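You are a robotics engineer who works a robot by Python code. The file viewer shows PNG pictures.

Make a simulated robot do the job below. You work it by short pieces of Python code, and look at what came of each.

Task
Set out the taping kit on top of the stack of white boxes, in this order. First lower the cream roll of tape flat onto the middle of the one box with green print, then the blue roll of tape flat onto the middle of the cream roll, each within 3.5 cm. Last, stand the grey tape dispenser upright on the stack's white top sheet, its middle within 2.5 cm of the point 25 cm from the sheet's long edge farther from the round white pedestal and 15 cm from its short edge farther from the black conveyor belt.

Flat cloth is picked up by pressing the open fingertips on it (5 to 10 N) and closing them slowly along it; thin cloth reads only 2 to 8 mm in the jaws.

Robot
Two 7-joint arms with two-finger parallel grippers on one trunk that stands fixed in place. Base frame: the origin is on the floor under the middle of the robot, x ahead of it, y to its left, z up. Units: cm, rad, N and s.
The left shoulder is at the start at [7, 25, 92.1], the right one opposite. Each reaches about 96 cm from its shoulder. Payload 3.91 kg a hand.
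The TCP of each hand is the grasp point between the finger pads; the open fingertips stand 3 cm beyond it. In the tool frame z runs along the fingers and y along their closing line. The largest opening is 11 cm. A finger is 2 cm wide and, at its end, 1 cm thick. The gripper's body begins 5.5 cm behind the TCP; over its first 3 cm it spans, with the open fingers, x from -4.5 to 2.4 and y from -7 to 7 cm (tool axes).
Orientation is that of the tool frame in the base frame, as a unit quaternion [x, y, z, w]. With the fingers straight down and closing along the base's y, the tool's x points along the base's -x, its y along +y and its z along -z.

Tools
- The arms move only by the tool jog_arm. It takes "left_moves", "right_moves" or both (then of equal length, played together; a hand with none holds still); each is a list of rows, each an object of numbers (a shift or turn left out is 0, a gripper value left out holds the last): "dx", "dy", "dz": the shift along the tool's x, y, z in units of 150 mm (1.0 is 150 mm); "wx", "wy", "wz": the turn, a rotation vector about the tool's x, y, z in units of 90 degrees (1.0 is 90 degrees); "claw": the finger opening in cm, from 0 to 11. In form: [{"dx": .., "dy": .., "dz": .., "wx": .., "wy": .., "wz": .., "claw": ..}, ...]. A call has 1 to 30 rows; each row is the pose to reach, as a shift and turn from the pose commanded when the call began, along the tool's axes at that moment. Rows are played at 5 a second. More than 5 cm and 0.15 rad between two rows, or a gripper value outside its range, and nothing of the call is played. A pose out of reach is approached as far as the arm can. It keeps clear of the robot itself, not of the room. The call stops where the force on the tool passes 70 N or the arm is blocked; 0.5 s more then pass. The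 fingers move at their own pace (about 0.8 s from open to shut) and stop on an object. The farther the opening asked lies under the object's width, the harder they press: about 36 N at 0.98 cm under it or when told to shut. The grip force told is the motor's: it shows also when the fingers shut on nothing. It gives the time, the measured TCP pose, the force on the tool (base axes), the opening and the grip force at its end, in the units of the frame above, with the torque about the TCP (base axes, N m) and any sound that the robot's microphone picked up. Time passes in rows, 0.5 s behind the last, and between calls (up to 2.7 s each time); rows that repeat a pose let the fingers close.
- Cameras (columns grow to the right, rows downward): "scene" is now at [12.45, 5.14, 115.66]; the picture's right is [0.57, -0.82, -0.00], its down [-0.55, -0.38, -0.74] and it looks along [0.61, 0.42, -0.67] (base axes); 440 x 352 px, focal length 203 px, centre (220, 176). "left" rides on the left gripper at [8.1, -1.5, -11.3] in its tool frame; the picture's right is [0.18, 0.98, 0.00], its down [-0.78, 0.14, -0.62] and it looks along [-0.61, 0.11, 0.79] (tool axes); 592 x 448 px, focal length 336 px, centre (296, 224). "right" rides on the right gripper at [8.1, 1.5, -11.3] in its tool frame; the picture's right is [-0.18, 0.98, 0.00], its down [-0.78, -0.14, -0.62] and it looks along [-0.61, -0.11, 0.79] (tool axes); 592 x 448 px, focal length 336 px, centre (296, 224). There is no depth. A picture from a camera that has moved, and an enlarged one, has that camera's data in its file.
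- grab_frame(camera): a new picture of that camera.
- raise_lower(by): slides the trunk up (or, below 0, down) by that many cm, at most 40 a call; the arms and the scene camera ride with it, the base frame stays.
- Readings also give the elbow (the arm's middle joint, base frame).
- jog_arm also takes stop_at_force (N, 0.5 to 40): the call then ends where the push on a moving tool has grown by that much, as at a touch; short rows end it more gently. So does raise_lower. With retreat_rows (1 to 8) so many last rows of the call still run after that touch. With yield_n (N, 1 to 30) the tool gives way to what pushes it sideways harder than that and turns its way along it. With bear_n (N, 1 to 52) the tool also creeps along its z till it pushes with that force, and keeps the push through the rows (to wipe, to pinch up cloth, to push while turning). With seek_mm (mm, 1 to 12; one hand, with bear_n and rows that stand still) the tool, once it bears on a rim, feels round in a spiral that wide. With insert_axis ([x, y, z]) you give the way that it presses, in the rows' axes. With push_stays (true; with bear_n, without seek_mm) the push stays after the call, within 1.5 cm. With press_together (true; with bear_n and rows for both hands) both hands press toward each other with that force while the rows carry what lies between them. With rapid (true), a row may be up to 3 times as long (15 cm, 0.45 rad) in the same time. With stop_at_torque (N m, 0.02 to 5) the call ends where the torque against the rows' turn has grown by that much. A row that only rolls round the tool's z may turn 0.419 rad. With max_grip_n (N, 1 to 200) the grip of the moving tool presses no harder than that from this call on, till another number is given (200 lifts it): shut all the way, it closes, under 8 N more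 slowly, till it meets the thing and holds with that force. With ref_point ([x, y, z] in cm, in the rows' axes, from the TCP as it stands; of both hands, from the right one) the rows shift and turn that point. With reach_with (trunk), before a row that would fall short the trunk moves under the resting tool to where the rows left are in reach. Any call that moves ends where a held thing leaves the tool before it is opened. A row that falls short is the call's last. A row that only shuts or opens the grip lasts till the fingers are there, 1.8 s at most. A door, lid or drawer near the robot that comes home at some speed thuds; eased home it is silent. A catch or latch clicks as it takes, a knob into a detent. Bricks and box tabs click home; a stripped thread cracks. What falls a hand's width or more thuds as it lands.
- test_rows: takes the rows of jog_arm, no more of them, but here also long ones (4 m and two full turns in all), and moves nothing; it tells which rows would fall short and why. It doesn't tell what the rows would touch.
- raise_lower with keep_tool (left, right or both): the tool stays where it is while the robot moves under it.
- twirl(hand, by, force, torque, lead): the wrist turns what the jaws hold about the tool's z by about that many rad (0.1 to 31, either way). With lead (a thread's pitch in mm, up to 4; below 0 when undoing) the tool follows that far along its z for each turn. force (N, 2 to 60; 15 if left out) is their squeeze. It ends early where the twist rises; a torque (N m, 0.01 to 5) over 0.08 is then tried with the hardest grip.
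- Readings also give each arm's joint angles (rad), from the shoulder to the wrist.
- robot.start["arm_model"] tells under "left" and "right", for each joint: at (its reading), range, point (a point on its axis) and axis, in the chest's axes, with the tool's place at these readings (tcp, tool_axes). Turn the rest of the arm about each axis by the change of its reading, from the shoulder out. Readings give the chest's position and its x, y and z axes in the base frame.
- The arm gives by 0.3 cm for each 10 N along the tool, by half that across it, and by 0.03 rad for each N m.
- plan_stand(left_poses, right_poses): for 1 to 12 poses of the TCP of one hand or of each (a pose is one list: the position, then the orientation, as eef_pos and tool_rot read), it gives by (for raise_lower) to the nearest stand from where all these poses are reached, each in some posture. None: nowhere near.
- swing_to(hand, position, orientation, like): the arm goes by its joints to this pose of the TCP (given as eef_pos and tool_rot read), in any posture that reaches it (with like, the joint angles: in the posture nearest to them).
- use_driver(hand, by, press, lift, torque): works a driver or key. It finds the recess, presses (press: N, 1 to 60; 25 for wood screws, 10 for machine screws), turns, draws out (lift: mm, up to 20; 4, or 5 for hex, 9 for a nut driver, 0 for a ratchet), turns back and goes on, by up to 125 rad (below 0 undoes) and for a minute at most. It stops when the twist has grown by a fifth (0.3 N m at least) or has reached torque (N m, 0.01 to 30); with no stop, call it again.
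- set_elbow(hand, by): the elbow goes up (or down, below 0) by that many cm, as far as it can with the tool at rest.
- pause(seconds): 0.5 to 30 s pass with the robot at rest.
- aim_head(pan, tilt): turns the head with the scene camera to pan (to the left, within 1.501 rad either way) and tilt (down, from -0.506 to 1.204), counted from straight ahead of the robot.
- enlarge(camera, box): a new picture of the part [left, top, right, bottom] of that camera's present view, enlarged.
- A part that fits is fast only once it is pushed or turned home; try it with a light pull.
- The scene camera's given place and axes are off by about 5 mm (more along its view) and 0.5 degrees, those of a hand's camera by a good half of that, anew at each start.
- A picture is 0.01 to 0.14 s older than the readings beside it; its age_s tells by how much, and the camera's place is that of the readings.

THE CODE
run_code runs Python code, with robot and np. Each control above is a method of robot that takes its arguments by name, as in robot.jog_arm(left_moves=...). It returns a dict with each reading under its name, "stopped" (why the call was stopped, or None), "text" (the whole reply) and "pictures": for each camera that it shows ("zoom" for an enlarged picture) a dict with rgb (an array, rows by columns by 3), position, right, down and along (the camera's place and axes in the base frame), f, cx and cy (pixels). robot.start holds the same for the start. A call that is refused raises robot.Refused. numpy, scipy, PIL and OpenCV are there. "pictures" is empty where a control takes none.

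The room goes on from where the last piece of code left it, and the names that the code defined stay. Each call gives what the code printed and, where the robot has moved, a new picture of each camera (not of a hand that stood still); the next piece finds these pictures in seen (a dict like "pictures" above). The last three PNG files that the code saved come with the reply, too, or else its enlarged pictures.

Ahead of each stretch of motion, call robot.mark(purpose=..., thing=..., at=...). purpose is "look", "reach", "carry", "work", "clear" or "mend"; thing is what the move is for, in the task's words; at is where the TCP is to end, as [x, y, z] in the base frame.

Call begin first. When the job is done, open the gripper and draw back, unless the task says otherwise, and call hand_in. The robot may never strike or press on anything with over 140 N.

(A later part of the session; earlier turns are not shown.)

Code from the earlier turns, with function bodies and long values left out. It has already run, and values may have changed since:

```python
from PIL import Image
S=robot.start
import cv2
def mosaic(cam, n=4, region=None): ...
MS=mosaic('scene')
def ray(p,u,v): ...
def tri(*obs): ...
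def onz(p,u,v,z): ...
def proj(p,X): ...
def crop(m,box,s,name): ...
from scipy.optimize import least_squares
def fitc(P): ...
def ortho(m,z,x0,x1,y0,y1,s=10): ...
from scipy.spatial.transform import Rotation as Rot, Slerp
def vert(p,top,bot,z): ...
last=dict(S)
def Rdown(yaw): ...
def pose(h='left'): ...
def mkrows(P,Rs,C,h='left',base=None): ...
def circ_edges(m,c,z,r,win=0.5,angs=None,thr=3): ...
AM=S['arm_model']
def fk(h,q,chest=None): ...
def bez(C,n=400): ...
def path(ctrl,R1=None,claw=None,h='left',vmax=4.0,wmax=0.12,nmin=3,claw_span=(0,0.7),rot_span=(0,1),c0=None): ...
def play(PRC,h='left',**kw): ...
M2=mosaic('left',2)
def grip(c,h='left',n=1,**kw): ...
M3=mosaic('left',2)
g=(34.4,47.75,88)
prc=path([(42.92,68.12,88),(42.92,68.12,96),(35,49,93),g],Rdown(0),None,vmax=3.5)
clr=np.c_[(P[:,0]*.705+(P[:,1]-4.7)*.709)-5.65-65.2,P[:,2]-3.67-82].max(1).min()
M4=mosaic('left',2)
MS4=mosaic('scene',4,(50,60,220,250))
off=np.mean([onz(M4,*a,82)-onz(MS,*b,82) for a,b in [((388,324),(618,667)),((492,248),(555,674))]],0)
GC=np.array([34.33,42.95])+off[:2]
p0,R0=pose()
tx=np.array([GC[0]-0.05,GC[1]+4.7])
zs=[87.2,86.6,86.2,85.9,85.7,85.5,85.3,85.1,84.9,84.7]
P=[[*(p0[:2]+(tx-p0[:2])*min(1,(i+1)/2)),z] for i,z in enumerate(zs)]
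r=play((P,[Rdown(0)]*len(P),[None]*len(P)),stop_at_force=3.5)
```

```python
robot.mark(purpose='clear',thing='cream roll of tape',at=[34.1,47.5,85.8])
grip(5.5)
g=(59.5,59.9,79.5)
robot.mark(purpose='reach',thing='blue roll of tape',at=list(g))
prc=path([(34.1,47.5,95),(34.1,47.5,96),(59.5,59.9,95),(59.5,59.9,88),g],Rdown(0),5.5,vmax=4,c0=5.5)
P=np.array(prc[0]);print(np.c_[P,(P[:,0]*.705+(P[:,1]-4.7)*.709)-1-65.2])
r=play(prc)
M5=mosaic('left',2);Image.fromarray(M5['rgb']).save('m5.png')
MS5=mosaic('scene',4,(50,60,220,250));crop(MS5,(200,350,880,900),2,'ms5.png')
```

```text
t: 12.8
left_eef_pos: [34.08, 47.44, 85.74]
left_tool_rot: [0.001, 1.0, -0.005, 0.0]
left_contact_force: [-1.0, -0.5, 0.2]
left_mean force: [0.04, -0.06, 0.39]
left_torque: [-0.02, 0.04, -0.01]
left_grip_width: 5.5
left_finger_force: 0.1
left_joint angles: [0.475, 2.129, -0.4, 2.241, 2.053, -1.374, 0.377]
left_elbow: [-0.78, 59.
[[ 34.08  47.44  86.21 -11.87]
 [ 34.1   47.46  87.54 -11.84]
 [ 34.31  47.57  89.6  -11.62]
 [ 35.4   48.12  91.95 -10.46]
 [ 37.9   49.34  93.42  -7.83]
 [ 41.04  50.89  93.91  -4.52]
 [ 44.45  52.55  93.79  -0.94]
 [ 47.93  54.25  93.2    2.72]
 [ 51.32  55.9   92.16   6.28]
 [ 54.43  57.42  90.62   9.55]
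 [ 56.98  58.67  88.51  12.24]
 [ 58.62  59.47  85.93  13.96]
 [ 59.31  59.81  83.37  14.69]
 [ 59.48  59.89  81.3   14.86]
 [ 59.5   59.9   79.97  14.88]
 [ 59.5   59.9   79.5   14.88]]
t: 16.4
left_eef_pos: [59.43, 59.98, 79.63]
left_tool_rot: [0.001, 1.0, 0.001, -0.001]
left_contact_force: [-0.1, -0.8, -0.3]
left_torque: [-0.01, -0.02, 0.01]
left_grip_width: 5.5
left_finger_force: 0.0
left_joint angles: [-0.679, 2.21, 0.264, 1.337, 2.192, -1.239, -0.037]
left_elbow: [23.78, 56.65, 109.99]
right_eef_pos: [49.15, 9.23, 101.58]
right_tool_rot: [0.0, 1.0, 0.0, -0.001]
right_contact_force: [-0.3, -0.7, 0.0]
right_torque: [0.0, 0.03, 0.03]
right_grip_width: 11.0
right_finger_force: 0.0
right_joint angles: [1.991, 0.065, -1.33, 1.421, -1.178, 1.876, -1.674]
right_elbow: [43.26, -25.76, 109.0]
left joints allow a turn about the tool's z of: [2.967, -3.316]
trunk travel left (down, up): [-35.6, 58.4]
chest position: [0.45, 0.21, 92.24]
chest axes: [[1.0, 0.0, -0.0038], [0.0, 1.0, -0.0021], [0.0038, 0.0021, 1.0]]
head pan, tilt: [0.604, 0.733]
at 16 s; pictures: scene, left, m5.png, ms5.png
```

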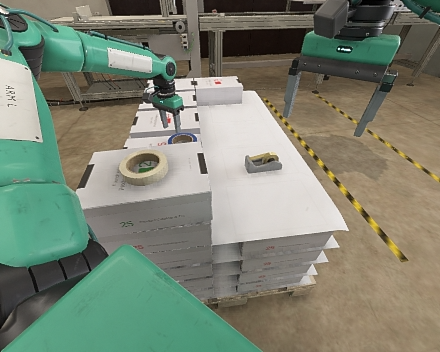

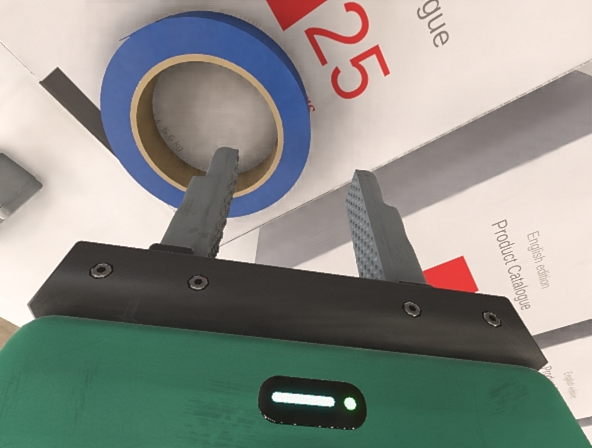

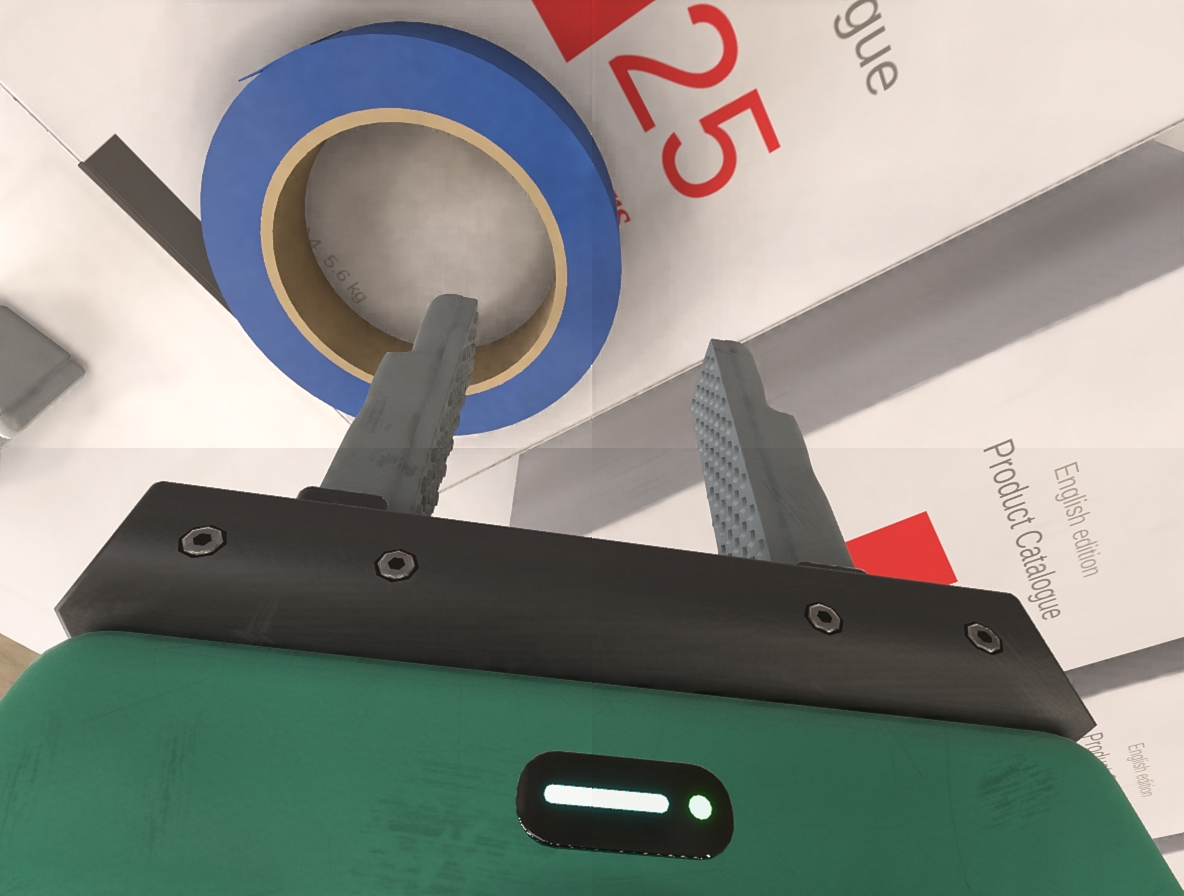

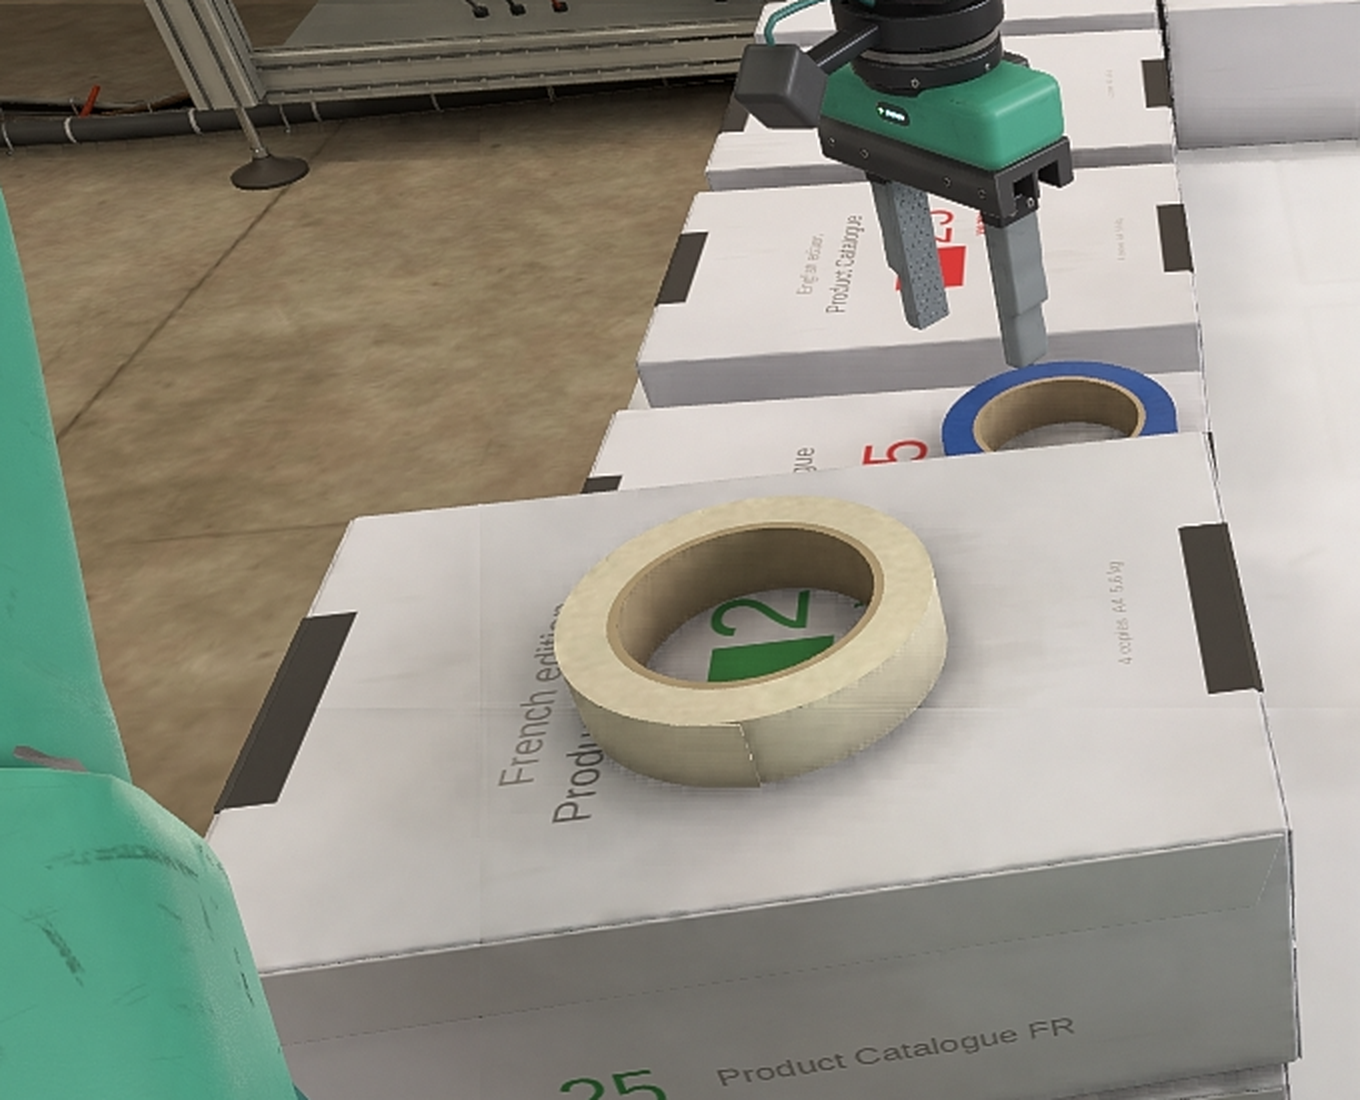

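```python
bc,_=fitc([onz(M5,*e,73.4) for e in [(201,200),(390,34),(621,265),(470,435),(240,325),(560,400),(540,100)]]);print(bc,_)
print('cream',fitc([onz(MS5,200+a/2,350+b/2,84.45) for a,b in [(555,640),(790,495),(934,585),(690,725)]]))
assert np.linalg.norm(bc[:2]-[59.5,55.2])<0.7
g=(bc[0]-0.08,bc[1]+4.7,74.55)
robot.mark(purpose='reach',thing='blue roll of tape',at=list(map(float,g)))
r=play(path([g],Rdown(0),5.5,vmax=2.0,c0=5.5))
assert r['stopped'] is None and np.linalg.norm(r['left_contact_force'])<3
M6=mosaic('left',2);Image.fromarray(M6['rgb']).save('m6.png')
```

```text
[59.71 55.08  5.66] 0.01788261444345426
cream (array([34.13, 42.98,  5.63]), np.float64(0.01745048706740504))
t: 17.6
left_eef_pos: [59.49, 59.78, 74.54]
left_tool_rot: [0.001, 1.0, 0.001, -0.001]
left_contact_force: [-0.9, 0.2, -0.2]
left_torque: [0.01, 0.0, -0.03]
left_grip_width: 5.5
left_finger_force: 0.1
left_joint angles: [-0.775, 2.197, 0.279, 1.346, 2.175, -1.148, -0.024]
left_elbow: [25.22, 57.11, 108.14]
right_eef_pos: [49.15, 9.23, 101.58]
right_tool_rot: [0.0, 1.0, 0.0, -0.001]
right_contact_force: [-0.4, 0.1, -0.7]
right_torque: [0.0, 0.0, 0.02]
right_grip_width: 11.0
right_finger_force: 0.1
right_joint angles: [1.991, 0.065, -1.33, 1.421, -1.178, 1.876, -1.674]
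right_elbow: [43.38, -25.88, 108.95]
left joints allow a turn about the tool's z of: [2.967, -3.316]
trunk travel left (down, up): [-35.6, 58.4]
chest position: [0.46, 0.21, 92.24]
chest axes: [[1.0, 0.0, -0.0039], [0.0, 1.0, -0.0021], [0.0039, 0.0021, 1.0]]
head pan, tilt: [0.604, 0.733]
at 18 s; pictures: scene, left, m6.png
```

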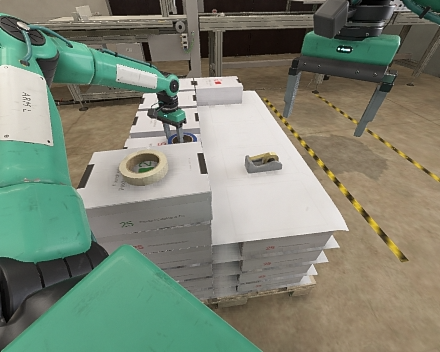

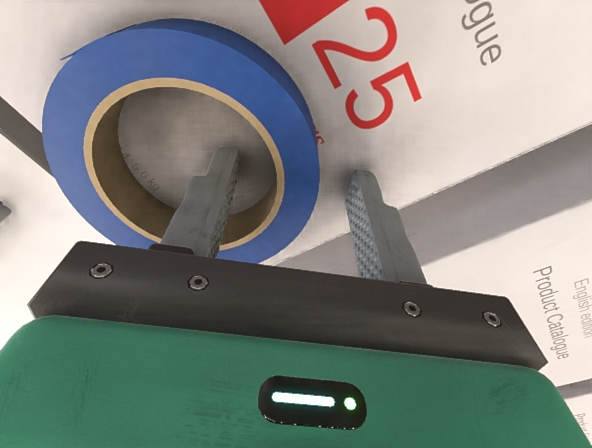

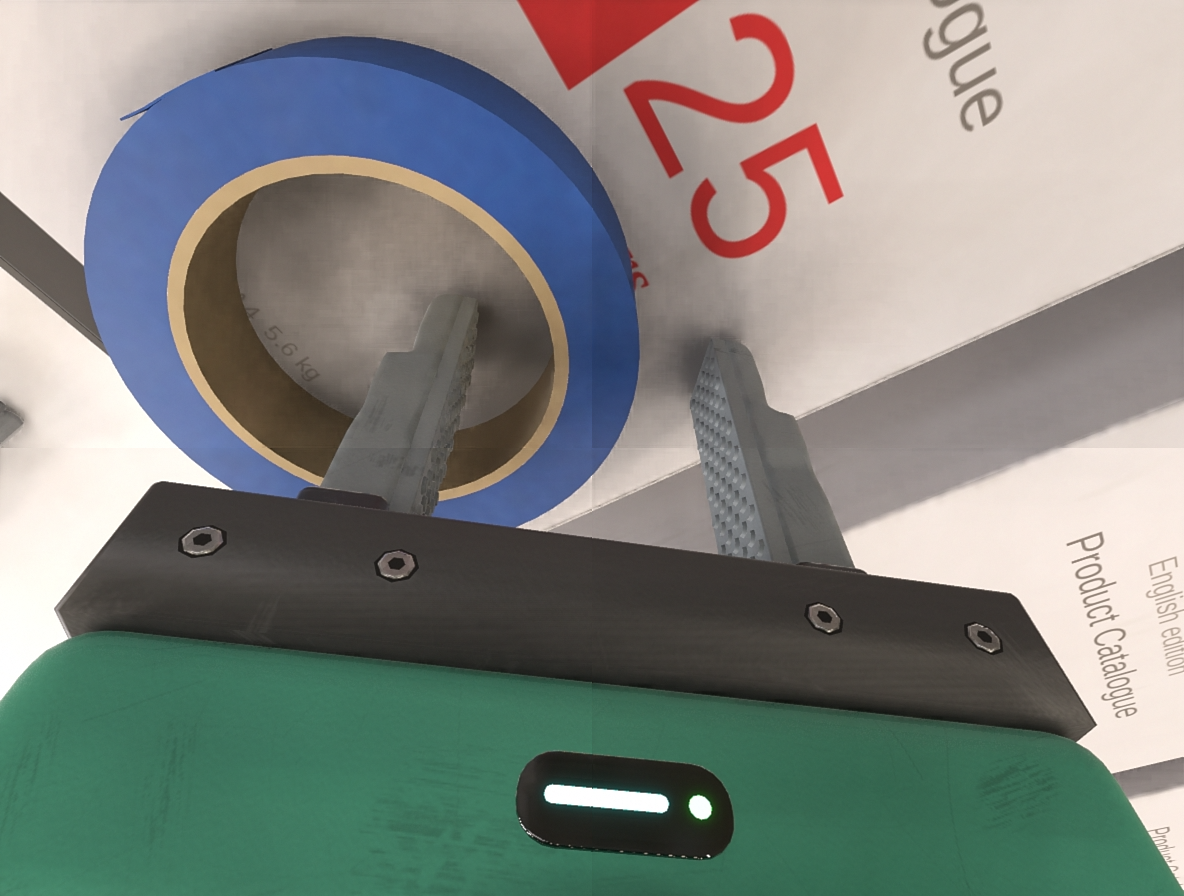

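```python
r=grip(0)
assert 1.4<r['left_grip_width']<2.2
g=(34.08,47.46,90.4)
prc=path([(59.49,59.78,89),(58,59,97),(36,48.4,95.5),g],Rdown(0),None,vmax=3.5)
P=np.array(prc[0])
c1=np.c_[(P[:,0]*.705+(P[:,1]-4.7)*.709)-5.65-65.2,P[:,2]-3.55-82.1].max(1).min()
c2=np.c_[np.hypot(P[:,0]-34.08,P[:,1]-47.46)-11.3,P[:,2]-3.55-84.5].max(1).min();print(c1,c2)
assert min(c1,c2)>2
robot.mark(purpose='carry',thing='blue roll of tape',at=[34.08,47.46,88.1])
r=play(prc)
M7=mosaic('left',2);Image.fromarray(M7['rgb']).save('m7.png')
MS7=mosaic('scene',4,(50,60,220,250));crop(MS7,(200,350,880,900),2,'ms7.png')
```

```text
t: 18.6
left_eef_pos: [59.68, 59.81, 74.61]
left_tool_rot: [-0.001, 1.0, 0.001, -0.001]
left_contact_force: [-0.2, -0.8, 1.4]
left_mean force: [-0.32, 0.04, 0.48]
left_torque: [-0.02, 0.05, -0.05]
left_grip_width: 1.58
left_finger_force: 36.0
left_joint angles: [-0.773, 2.197, 0.279, 1.347, 2.176, -1.148, -0.017]
left_elbow: [25
4.750000000000014 2.3500000000000085
t: 22.7
left_eef_pos: [33.86, 47.36, 90.35]
left_tool_rot: [-0.002, 1.0, 0.002, -0.001]
left_contact_force: [0.0, -0.1, -0.8]
left_torque: [0.05, -0.01, 0.01]
left_grip_width: 1.57
left_finger_force: 36.4
left_joint angles: [0.496, 2.14, -0.298, 2.196, 2.117, -1.485, 0.38]
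left_elbow: [-1.42, 59.06, 111.28]
right_eef_pos: [49.16, 9.23, 101.57]
right_tool_rot: [0.0, 1.0, 0.0, -0.001]
right_contact_force: [-0.4, 0.0, -0.8]
right_torque: [-0.01, -0.01, -0.01]
right_grip_width: 11.0
right_finger_force: 0.0
right_joint angles: [1.991, 0.065, -1.332, 1.415, -1.178, 1.878, -1.677]
right_elbow: [43.03, -25.33, 108.59]
left joints allow a turn about the tool's z of: [3.491, -2.967]
trunk travel left (down, up): [-35.6, 58.4]
chest position: [0.28, 0.14, 92.14]
chest axes: [[1.0, 0.0, -0.0028], [0.0, 1.0, -0.002], [0.0028, 0.002, 1.0]]
head pan, tilt: [0.604, 0.733]
at 23 s; pictures: scene, left, m7.png, ms7.png
```

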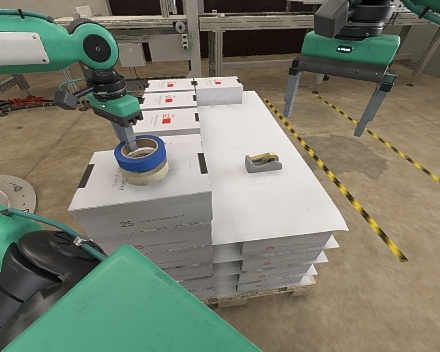

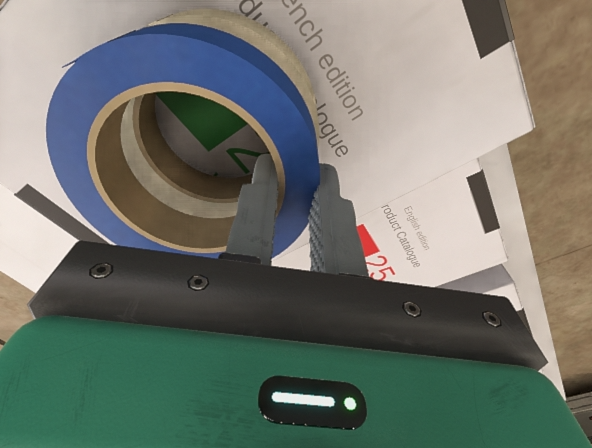

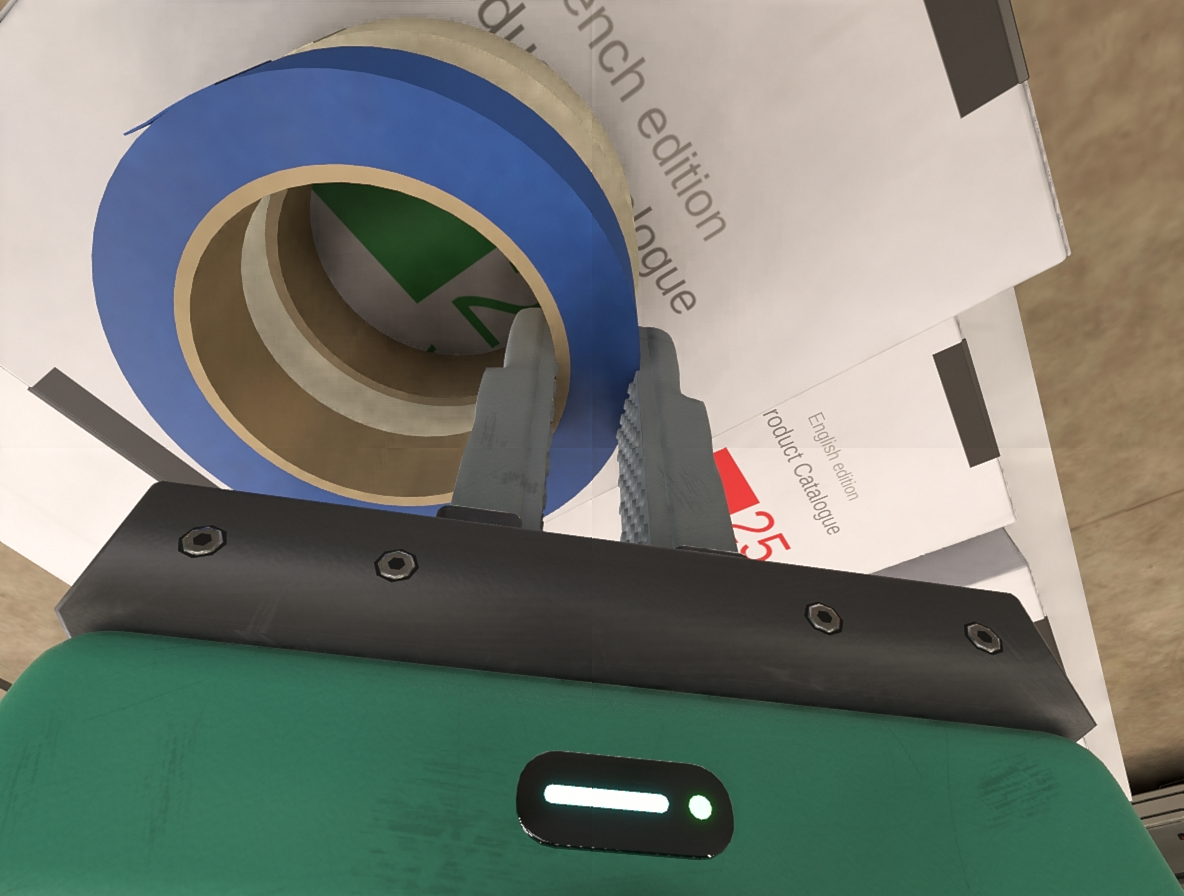

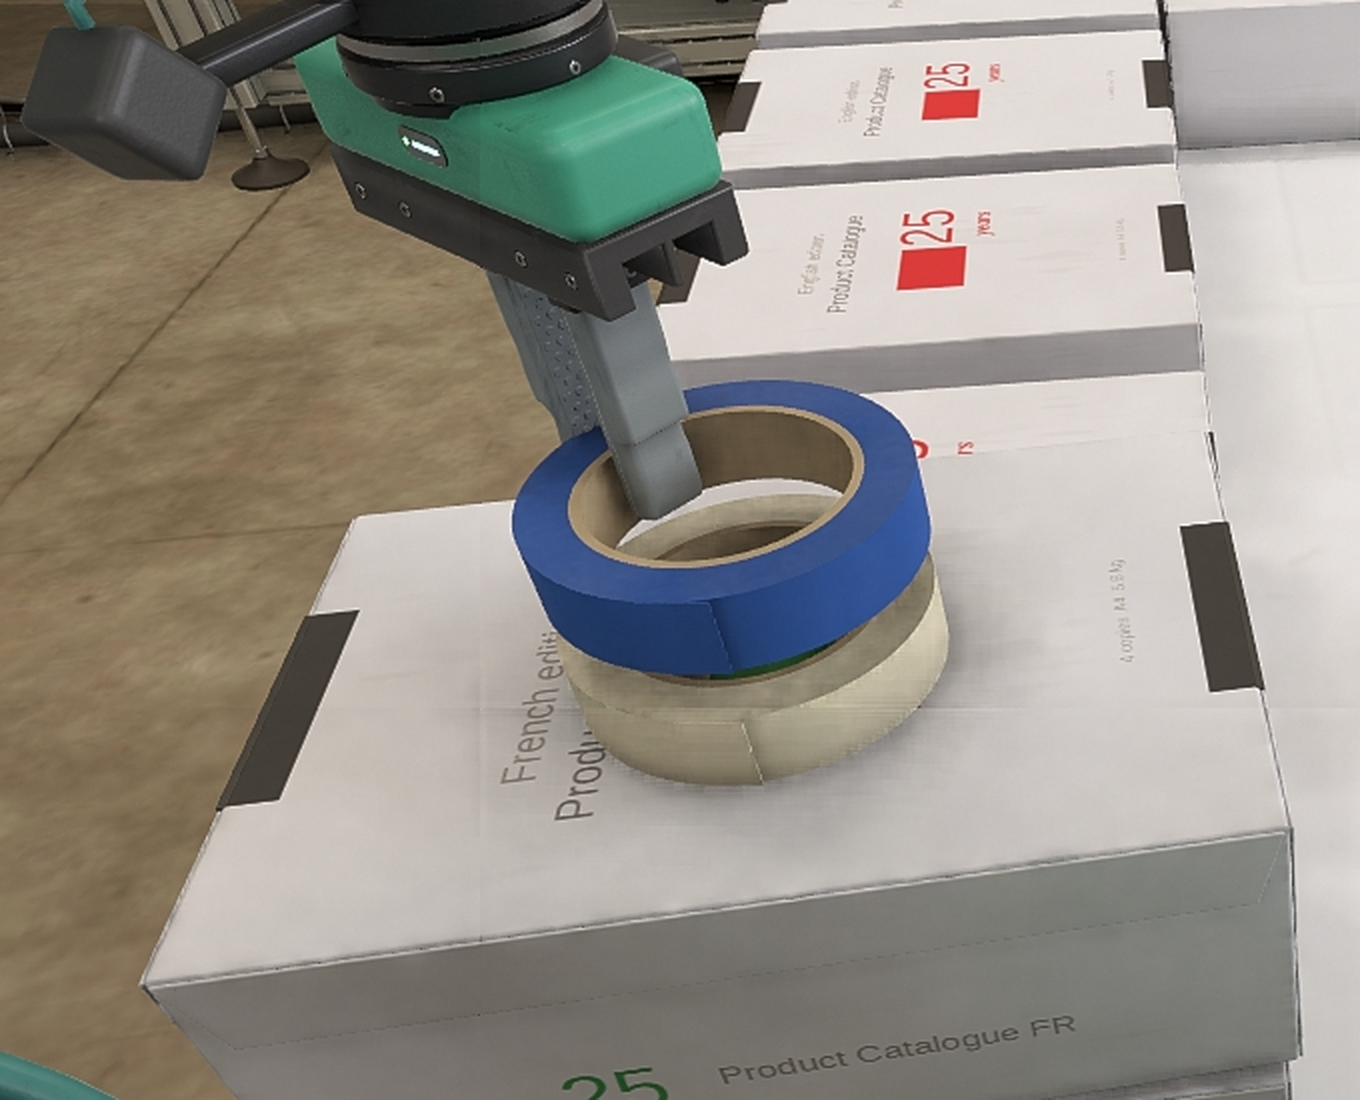

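```python
print('blue',fitc([onz(MS7,200+a/2,350+b/2,90.35-1.17) for a,b in [(512,520),(765,379),(918,460),(660,601)]]))
p0,R0=pose();tx=np.array([33.93,47.43])
zs=[89.6,89,88.6,88.3,88.1,87.9,87.7,87.5,87.3,87.1]
P=[[*(p0[:2]+(tx-p0[:2])*min(1,(i+1)/2)),z] for i,z in enumerate(zs)]
r=play((P,[R0]*len(P),[None]*len(P)),stop_at_force=3.5)
MS8=mosaic('scene',4,(50,60,220,250));crop(MS8,(200,350,880,900),2,'ms8.png')
```

```text
blue (array([33.96, 42.3 ,  5.56]), np.float64(0.00196869930360144))
t: 24.5
left_eef_pos: [34.19, 47.47, 88.42]
left_tool_rot: [-0.002, 1.0, 0.001, -0.001]
left_contact_force: [0.5, 0.0, 0.9]
left_torque: [-0.04, 0.03, 0.03]
left_grip_width: 1.57
left_finger_force: 36.2
left_joint angles: [0.496, 2.122, -0.339, 2.215, 2.08, -1.452, 0.389]
left_elbow: [-0.89, 59.45, 110.99]
right_eef_pos: [49.15, 9.23, 101.57]
right_tool_rot: [0.0, 1.0, 0.0, -0.001]
right_contact_force: [0.5, 0.7, 0.2]
right_torque: [-0.01, -0.01, -0.03]
right_grip_width: 11.0
right_finger_force: 0.0
right_joint angles: [1.991, 0.065, -1.332, 1.415, -1.178, 1.878, -1.677]
right_elbow: [43.03, -25.33, 108.59]
left joints allow a turn about the tool's z of: [3.491, -2.967]
trunk travel left (down, up): [-35.6, 58.4]
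chest position: [0.27, 0.13, 92.13]
chest axes: [[1.0, 0.0, -0.0027], [0.0, 1.0, -0.0019], [0.0027, 0.0019, 1.0]]
head pan, tilt: [0.604, 0.733]
stopped in row 6 (left hand): the force on the tool changed by as much as was asked; the commanded pose now lies on the row's line, as far along as the tool got
at 24 s; pictures: scene, left, ms8.png
```

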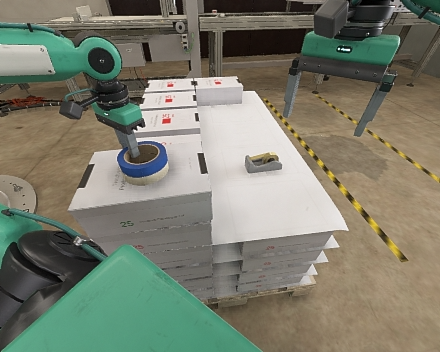

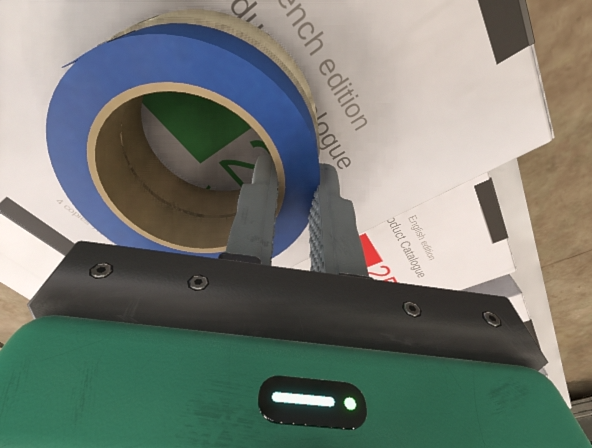

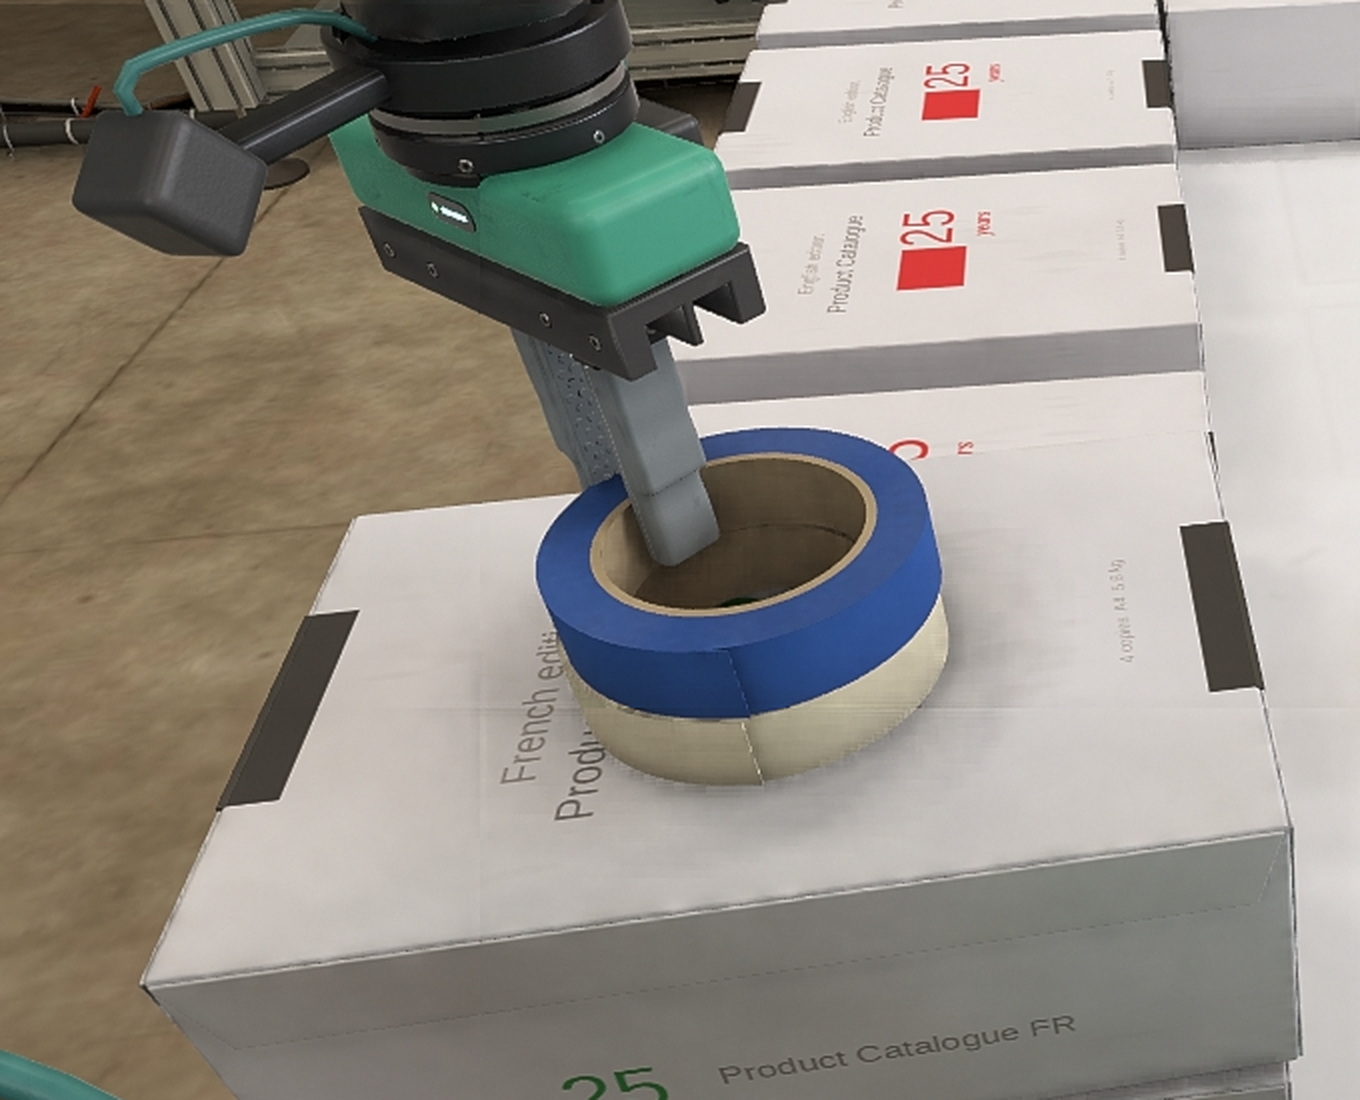

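```python
a=np.radians(-44.8);dl=np.array([np.cos(a),np.sin(a),0]);dw=np.array([-np.sin(a),np.cos(a),0]);DC=np.array([77.94,27.9,59.7])
def onplane(m,u,v,P,n):
    o,d=ray(m,u,v);return o+d*((P-o)@n)/(d@n)
for nm,q,w in [('roll top',(840,232),-0.95),('wall peak',(915,385),-2.6),('wall low',(460,535),-2.6),('wall mid',(680,468),-2.6),('cutter',(320,440),-2.6),('end',(1080,500),-2.6),('far cutter',(235,250),2.6)]:
    X=onplane(MS,950+q[0]/6,580+q[1]/6,DC+w*dw,dw);print(nm,round((X-DC)@dl,2),round(X[2]-59.7,2))
W=[(34.2,47.5,95),(55,40,93),(77.9,27.9,80),(77.9,27.9,73),(77.9,27.9,63.2),(77.9,27.9,68),(60.8,19.65,68),(60.8,19.65,63),(60.8,19.65,76),(60.8,25,84)]
Rs=[Rdown(0),Rdown(a/2)]+[Rdown(a)]*8
print(robot.test_rows(left_moves=mkrows(W,Rs,[None]*len(W)))['text'])
```

```text
roll top 2.53 7.32
wall peak 3.61 5.19
wall low -4.13 3.08
wall mid -0.36 3.98
cutter -6.86 5.54
end 7.23 2.13
far cutter -6.81 5.64
left hand would fall short: row 3, 4, 5, 6, 7, 8, 9 (row 3: joint 1, 2 at its end (1 is at the shoulder); short by 6.2 cm and 0.087 rad; another posture of the arm reaches the last pose; with reach_with the robot looks for a place from which the rows are in reach)
at 24 s; pictures: scene
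```

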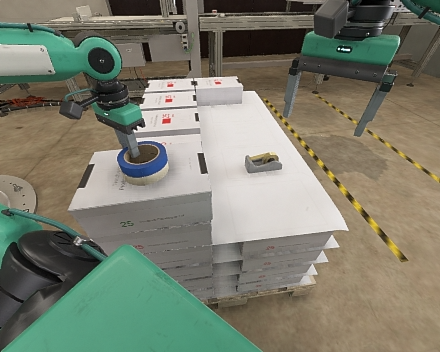

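```python
def fk(h,q,dz=0):
    m=AM[h];ch=np.array(S['chest position'])+[0,0,dz];CA=np.array(S['chest axes']).T
    R=np.eye(3);t=np.zeros(3);pts=[]
    for i in range(7):
        p=np.array(m['point'][i]);ax=np.array(m['axis'][i]);ax=ax/np.linalg.norm(ax)
        pts.append(R@p+t)
        Ri=cv2.Rodrigues(ax*(q[i]-m['at'][i]))[0]
        t=t+R@(p-Ri@p);R=R@Ri
    pts.append(R@np.array(m['tcp'])+t)
    return np.array(pts)@CA.T+ch, CA@R@np.array(m['tool_axes']).T
lo,hi=np.array(AM['left']['range']).T
def ik(p,R,q0,dz=0,j3=None,h='left'):
    Rm=R.as_matrix()
    def f(q):
        P,M=fk(h,q,dz);r=np.r_[P[-1]-p,30*Rot.from_matrix(Rm.T@M).as_rotvec()]
        return np.r_[r,(5*(q[2]-j3) if j3 is not None else 0),0.01*(q-q0)]
    s=least_squares(f,np.clip(q0,lo+1e-3,hi-1e-3),bounds=(lo,hi));return s.x,np.linalg.norm(s.fun[:6])
rng=np.random.default_rng(0)
for nm,p in (('grasp',[77.9,27.9,63.2]),('place',[60.8,19.65,63.2])):
    sol=[]
    for i in range(30):
        q,e=ik(np.array(p),Rdown(a),rng.uniform(lo,hi))
        if e<0.1:sol.append(q)
    for q in sorted(sol,key=lambda q:q[2]):print(nm,q,fk('left',q)[0][3])
print(robot.plan_stand(left_poses=[[77.9,27.9,63.2,*Rdown(a).as_quat()],[60.8,19.65,63.2,*Rdown(a).as_quat()]])['text'])
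print(robot.plan_stand(right_poses=[[77.9,27.9,63.2,*Rdown(a).as_quat()],[60.8,19.65,63.2,*Rdown(a).as_quat()]])['text'])
```

```text
grasp [ 1.78  0.28 -2.57  0.86 -0.72  1.08  2.61] [45.33 34.89 98.41]
grasp [ 1.78  0.28 -2.57  0.86 -0.72  1.08  2.61] [45.33 34.89 98.41]
grasp [ 1.16  0.36 -0.85  0.86  0.91 -1.71 -0.47] [42.39 37.71 78.32]
grasp [ 1.15  0.35 -0.82  0.86  0.88 -1.72 -0.48] [42.35 37.41 77.95]
grasp [ 1.11  0.32 -0.68  0.86  0.75 -1.76 -0.52] [42.21 36.09 76.57]
grasp [ 1.04  0.19 -0.34  0.86  0.4  -1.85 -0.65] [42.01 31.85 73.89]
grasp [ 1.04  0.18 -0.31  0.86 -2.77  1.85  2.48] [42.01 31.45 73.74]
grasp [ 1.03  0.14 -0.23  0.86 -2.86  1.86  2.44] [42.01 30.19 73.33]
grasp [ 1.03  0.14 -0.23  0.86 -2.86  1.86  2.44] [42.01 30.19 73.33]
grasp [ 1.03  0.14 -0.23  0.86 -2.86  1.86  2.44] [42.01 30.19 73.33]
grasp [ 1.03  0.14 -0.21  0.86  0.26 -1.87 -0.71] [42.01 29.93 73.26]
grasp [ 1.23 -0.32  1.06  0.86  2.07  1.65  1.92] [43.67 13.86 80.28]
grasp [ 1.54 -0.36  1.84  0.86 -1.73 -1.34 -1.27] [45.14 12.65 90.38]
grasp [ 1.54 -0.36  1.85  0.86 -1.74 -1.33 -1.27] [45.17 12.7  90.56]
grasp [ 1.78 -0.19  2.57  0.86  0.7   1.07  2.03] [46.05 18.39 98.55]
grasp [ 1.78 -0.19  2.57  0.86 -2.44 -1.07 -1.11] [46.05 18.39 98.55]
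grasp [ 1.78 -0.19  2.57  0.86  0.7   1.07  2.03] [46.05 18.39 98.55]
place [ 1.94  0.49 -2.4   1.66 -1.23  0.93 -3.  ] [ 41.12  42.46 103.77]
place [ 1.91  0.52 -2.34  1.66  1.86 -0.97  0.16] [ 41.    43.38 102.64]
place [ 1.75  0.62 -2.08  1.66 -1.46  1.15 -2.94] [40.29 46.7  97.03]
place [ 1.66  0.65 -1.96  1.66 -1.53  1.23 -2.94] [39.89 47.72 94.34]
place [ 1.55  0.68 -1.8   1.66  1.53 -1.33  0.21] [39.36 48.54 91.05]
place [ 1.38  0.69 -1.56  1.66  1.41 -1.48  0.19] [38.48 48.97 86.05]
place [ 0.89  0.54 -0.84  1.66  1.   -1.9   0.03] [35.24 44.07 71.13]
place [ 0.8   0.45 -0.68  1.66  0.86 -2.01 -0.06] [34.33 41.16 67.75]
by: 0.0
by: None
at 24 s; pictures: scene
```

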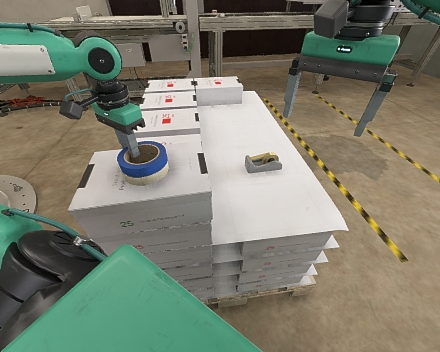

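```python
def boxd(X,c,ang,hs):
    d=Rot.from_euler('z',-ang).apply(X-np.array(c));q=np.abs(d)-hs
    return np.linalg.norm(np.maximum(q,0),axis=1)+np.minimum(q.max(1),0)
def cyld(X,c,r,zt):
    return np.hypot(np.maximum(np.hypot(X[:,0]-c[0],X[:,1]-c[1])-r,0),np.maximum(X[:,2]-zt,0))
def links(h,q,dz):
    P,M=fk(h,q,dz);seg=[(P[1],P[3]),(P[3],P[4]),(P[4],P[5]),(P[5],P[7]+3*M[:,2])]
    return np.vstack([np.linspace(u,v,12) for u,v in seg]),P,M
def rep(q,dz):
    X,P,M=links('left',q,dz);Y,_,_=links('right',last['right_joint angles'],dz)
    return f"tcp {P[7]} tilt {np.degrees(np.arccos(-M[2,2])):.0f} elbow {P[3]} box {boxd(X,(34.3,42.9,71),np.radians(45.2),[10.6,15.2,11.1]).min():.1f} rolls {cyld(X,(34.2,42.8),5.7,87).min():.1f} right {np.linalg.norm(X[:,None]-Y[None],axis=2).min():.1f}"
q0=np.array(last['left_joint angles'])
def track(q,Ps,Rs,dz):
    out=[]
    for p,R in zip(Ps,Rs):
        q,e=ik(np.array(p),R,q,dz);out.append(q)
    return out
for dz in (12,16):
    q1,e=ik(np.array([77.9,27.9,78]),Rdown(a),np.array([1.85,0.4,-2.3,0.95,2.2,-1.4,-0.4]),dz,j3=-2.3);print('dz',dz,q1,e)
    for t in np.linspace(0,1,11):print(round(t,1),rep(q0+(q1-q0)*t,dz))
    Ps=list(np.linspace([77.9,27.9,78],[77.9,27.9,63.2],4))+list(np.linspace([77.9,27.9,67],[60.8,19.65,67],5))+[[60.8,19.65,63.2],[60.8,19.65,70],[60.8,19.65,80]]
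    for q in track(q1,Ps,[Rdown(a)]*len(Ps),dz):print(q,rep(q,dz))
# check of the least-motion model against the moves so far
print(track(np.array([-0.773,2.197,0.279,1.347,2.176,-1.148,-0.017]),prc[0],prc[1],0)[-1])
```

```text
dz 12 [ 1.75  0.37 -2.3   0.89  2.15 -1.19 -0.44] 7.714259711242941e-07
code21:12: RuntimeWarning: invalid value encountered in arccos
  return f"tcp {P[7]} tilt {np.degrees(np.arccos(-M[2,2])):.0f} elbow {P[3]} box {boxd(X,(34.3,42.9,71),np.radians(45.2),[10.6,15.2,11.1]).min():.1f} rolls {cyld(X,(34.2,42.8),5.7,87).min():.1f} right {np.linalg.norm(X[:,None]-Y[None],axis=2).min():.1f}"
0.0 tcp [ 33.91  47.19 100.63] tilt nan elbow [ -0.97  59.33 122.98] box 15.5 rolls 10.6 right 41.2
0.1 tcp [37.14 49.46 96.71] tilt 12 elbow [  0.47  62.48 116.33] box 11.7 rolls 6.9 right 44.3
0.2 tcp [40.98 50.1  91.72] tilt 23 elbow [  3.63  64.36 110.06] box 6.9 rolls 4.1 right 45.4
0.3 tcp [45.31 48.82 86.3 ] tilt 31 elbow [  8.28  64.93 104.7 ] box 1.7 rolls 6.4 right 45.4
0.4 tcp [49.86 45.79 81.09] tilt 36 elbow [ 14.04  64.18 100.68] box 1.1 rolls 10.0 right 45.4
0.5 tcp [54.3  41.62 76.6 ] tilt 38 elbow [20.44 62.18 98.27] box 1.5 rolls 13.1 right 45.4
0.6 tcp [58.51 37.14 73.15] tilt 37 elbow [26.95 59.04 97.62] box 6.4 rolls 11.3 right 45.0
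0.7 tcp [62.65 33.21 71.05] tilt 33 elbow [33.04 54.87 98.67] box 11.5 rolls 11.1 right 43.1
0.8 tcp [67.08 30.39 70.7 ] tilt 25 elbow [ 38.24  49.86 101.23] box 12.9 rolls 13.3 right 39.5
0.9 tcp [72.17 28.78 72.75] tilt 14 elbow [ 42.16  44.16 105.  ] box 17.5 rolls 17.7 right 34.2
1.0 tcp [77.9 27.9 78. ] tilt nan elbow [ 44.53  37.96 109.55] box 24.2 rolls 21.1 right 28.0
[ 1.75  0.37 -2.3   0.89  2.15 -1.19 -0.44] tcp [77.9 27.9 78. ] tilt nan elbow [ 44.53  37.96 109.55] box 24.2 rolls 21.1 right 28.0
[ 1.67  0.35 -2.3   0.84  2.15 -1.14 -0.46] tcp [77.9  27.9  73.07] tilt nan elbow [ 45.09  37.23 106.51] box 20.9 rolls 19.1 right 28.1
[ 1.58  0.32 -2.3   0.77  2.15 -1.1  -0.48] tcp [77.9  27.9  68.13] tilt nan elbow [ 45.48  36.12 103.07] box 17.6 rolls 16.8 right 28.2
[ 1.48  0.28 -2.29  0.65  2.15 -1.07 -0.53] tcp [77.9 27.9 63.2] tilt nan elbow [45.61 34.49 99.12] box 14.3 rolls 14.1 right 28.1
[ 1.56  0.31 -2.3   0.74  2.15 -1.09 -0.49] tcp [77.9 27.9 67. ] tilt nan elbow [ 45.54  35.8  102.22] box 16.8 rolls 16.1 right 28.2
[ 1.65  0.38 -2.36  1.03  2.09 -0.99 -0.32] tcp [73.63 25.84 67.  ] tilt nan elbow [ 44.76  38.33 105.58] box 17.3 rolls 18.4 right 28.9
[ 1.72  0.41 -2.41  1.25  2.03 -0.91 -0.16] tcp [69.35 23.78 67.  ] tilt nan elbow [ 44.13  39.5  108.12] box 17.4 rolls 20.0 right 28.1
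[ 1.78  0.41 -2.46  1.43  1.97 -0.83 -0.01] tcp [65.08 21.71 67.  ] tilt nan elbow [ 43.72  39.82 110.26] box 17.4 rolls 20.9 right 26.3
[ 1.83  0.4  -2.5   1.58  1.9  -0.77  0.14] tcp [60.8  19.65 67.  ] tilt nan elbow [ 43.51  39.43 112.13] box 17.1 rolls 20.9 right 24.3
[ 1.76  0.38 -2.51  1.53  1.88 -0.72  0.15] tcp [60.8  19.65 63.2 ] tilt nan elbow [ 44.33  38.53 109.49] box 15.1 rolls 19.4 right 25.7
[ 1.88  0.42 -2.49  1.62  1.92 -0.81  0.14] tcp [60.8  19.65 70.  ] tilt nan elbow [ 42.75  40.11 114.06] box 18.8 rolls 22.2 right 23.1
[ 2.06  0.48 -2.43  1.69  2.01 -0.96  0.09] tcp [60.8  19.65 80.  ] tilt nan elbow [ 39.75  42.08 119.65] box 20.0 rolls 26.3 right 18.9
dz 16 [ 1.68  0.36 -2.3   0.85  2.14 -1.15 -0.45] 1.0934756168158618e-06
0.0 tcp [ 33.91  47.19 104.63] tilt nan elbow [ -0.97  59.33 126.98] box 19.5 rolls 14.6 right 41.2
0.1 tcp [ 37.26  49.55 100.53] tilt 12 elbow [  0.58  62.5  120.33] box 15.5 rolls 10.7 right 44.4
0.2 tcp [41.15 50.28 95.27] tilt 23 elbow [  3.79  64.38 114.02] box 10.4 rolls 6.7 right 45.4
0.3 tcp [45.46 49.07 89.47] tilt 31 elbow [  8.42  64.92 108.57] box 4.8 rolls 6.6 right 45.4
0.4 tcp [49.91 46.08 83.8 ] tilt 36 elbow [ 14.13  64.14 104.37] box 1.4 rolls 10.0 right 45.4
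0.5 tcp [54.21 41.91 78.8 ] tilt 38 elbow [ 20.47  62.08 101.71] box 1.5 rolls 14.3 right 45.4
0.6 tcp [58.26 37.43 74.84] tilt 37 elbow [ 26.94  58.86 100.73] box 6.1 rolls 12.8 right 45.1
0.7 tcp [62.28 33.49 72.25] tilt 33 elbow [ 33.04  54.61 101.4 ] box 11.2 rolls 12.8 right 43.2
0.8 tcp [66.67 30.65 71.45] tilt 25 elbow [ 38.32  49.5  103.55] box 14.0 rolls 15.0 right 39.7
0.9 tcp [71.87 28.96 73.1 ] tilt 14 elbow [ 42.39  43.71 106.9 ] box 18.4 rolls 19.3 right 34.7
1.0 tcp [77.9 27.9 78. ] tilt nan elbow [ 44.98  37.42 111.08] box 25.1 rolls 23.5 right 28.1
[ 1.68  0.36 -2.3   0.85  2.14 -1.15 -0.45] tcp [77.9 27.9 78. ] tilt nan elbow [ 44.98  37.42 111.08] box 25.1 rolls 23.5 right 28.1
[ 1.59  0.33 -2.3   0.78  2.14 -1.1  -0.48] tcp [77.9  27.9  73.07] tilt nan elbow [ 45.42  36.39 107.73] box 21.7 rolls 21.1 right 28.3
[ 1.49  0.29 -2.29  0.68  2.15 -1.07 -0.52] tcp [77.9  27.9  68.13] tilt nan elbow [ 45.61  34.88 103.89] box 18.3 rolls 18.3 right 28.1
[ 1.38  0.23 -2.27  0.51  2.17 -1.06 -0.59] tcp [77.9 27.9 63.2] tilt nan elbow [45.37 32.5  99.32] box 14.8 rolls 15.2 right 28.2
[ 1.47  0.28 -2.29  0.65  2.15 -1.07 -0.53] tcp [77.9 27.9 67. ] tilt nan elbow [ 45.6   34.43 102.93] box 17.5 rolls 17.6 right 28.1
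[ 1.57  0.35 -2.35  0.96  2.09 -0.95 -0.34] tcp [73.63 25.84 67.  ] tilt nan elbow [ 45.09  37.35 106.63] box 18.0 rolls 20.1 right 29.3
[ 1.64  0.38 -2.41  1.19  2.02 -0.87 -0.18] tcp [69.35 23.78 67.  ] tilt nan elbow [ 44.67  38.61 109.31] box 18.1 rolls 21.4 right 28.9
[ 1.7   0.39 -2.47  1.37  1.96 -0.79 -0.02] tcp [65.08 21.71 67.  ] tilt nan elbow [ 44.43  38.88 111.53] box 18.0 rolls 21.9 right 27.5
[ 1.75  0.37 -2.52  1.53  1.88 -0.72  0.15] tcp [60.8  19.65 67.  ] tilt nan elbow [ 44.4   38.36 113.45] box 17.7 rolls 22.0 right 25.7
[ 1.68  0.35 -2.53  1.47  1.87 -0.68  0.14] tcp [60.8  19.65 63.2 ] tilt nan elbow [ 45.01  37.44 110.6 ] box 15.7 rolls 20.4 right 26.9
[ 1.81  0.39 -2.51  1.57  1.9  -0.75  0.14] tcp [60.8  19.65 70.  ] tilt nan elbow [ 43.77  39.08 115.56] box 19.4 rolls 23.3 right 24.6
[ 1.99  0.45 -2.46  1.67  1.98 -0.89  0.11] tcp [60.8  19.65 80.  ] tilt nan elbow [ 41.02  41.25 121.69] box 20.0 rolls 28.1 right 20.5
[ 0.48  2.15 -0.3   2.18  2.12 -1.47  0.36]
at 24 s; pictures: none, as the robot has not moved
```

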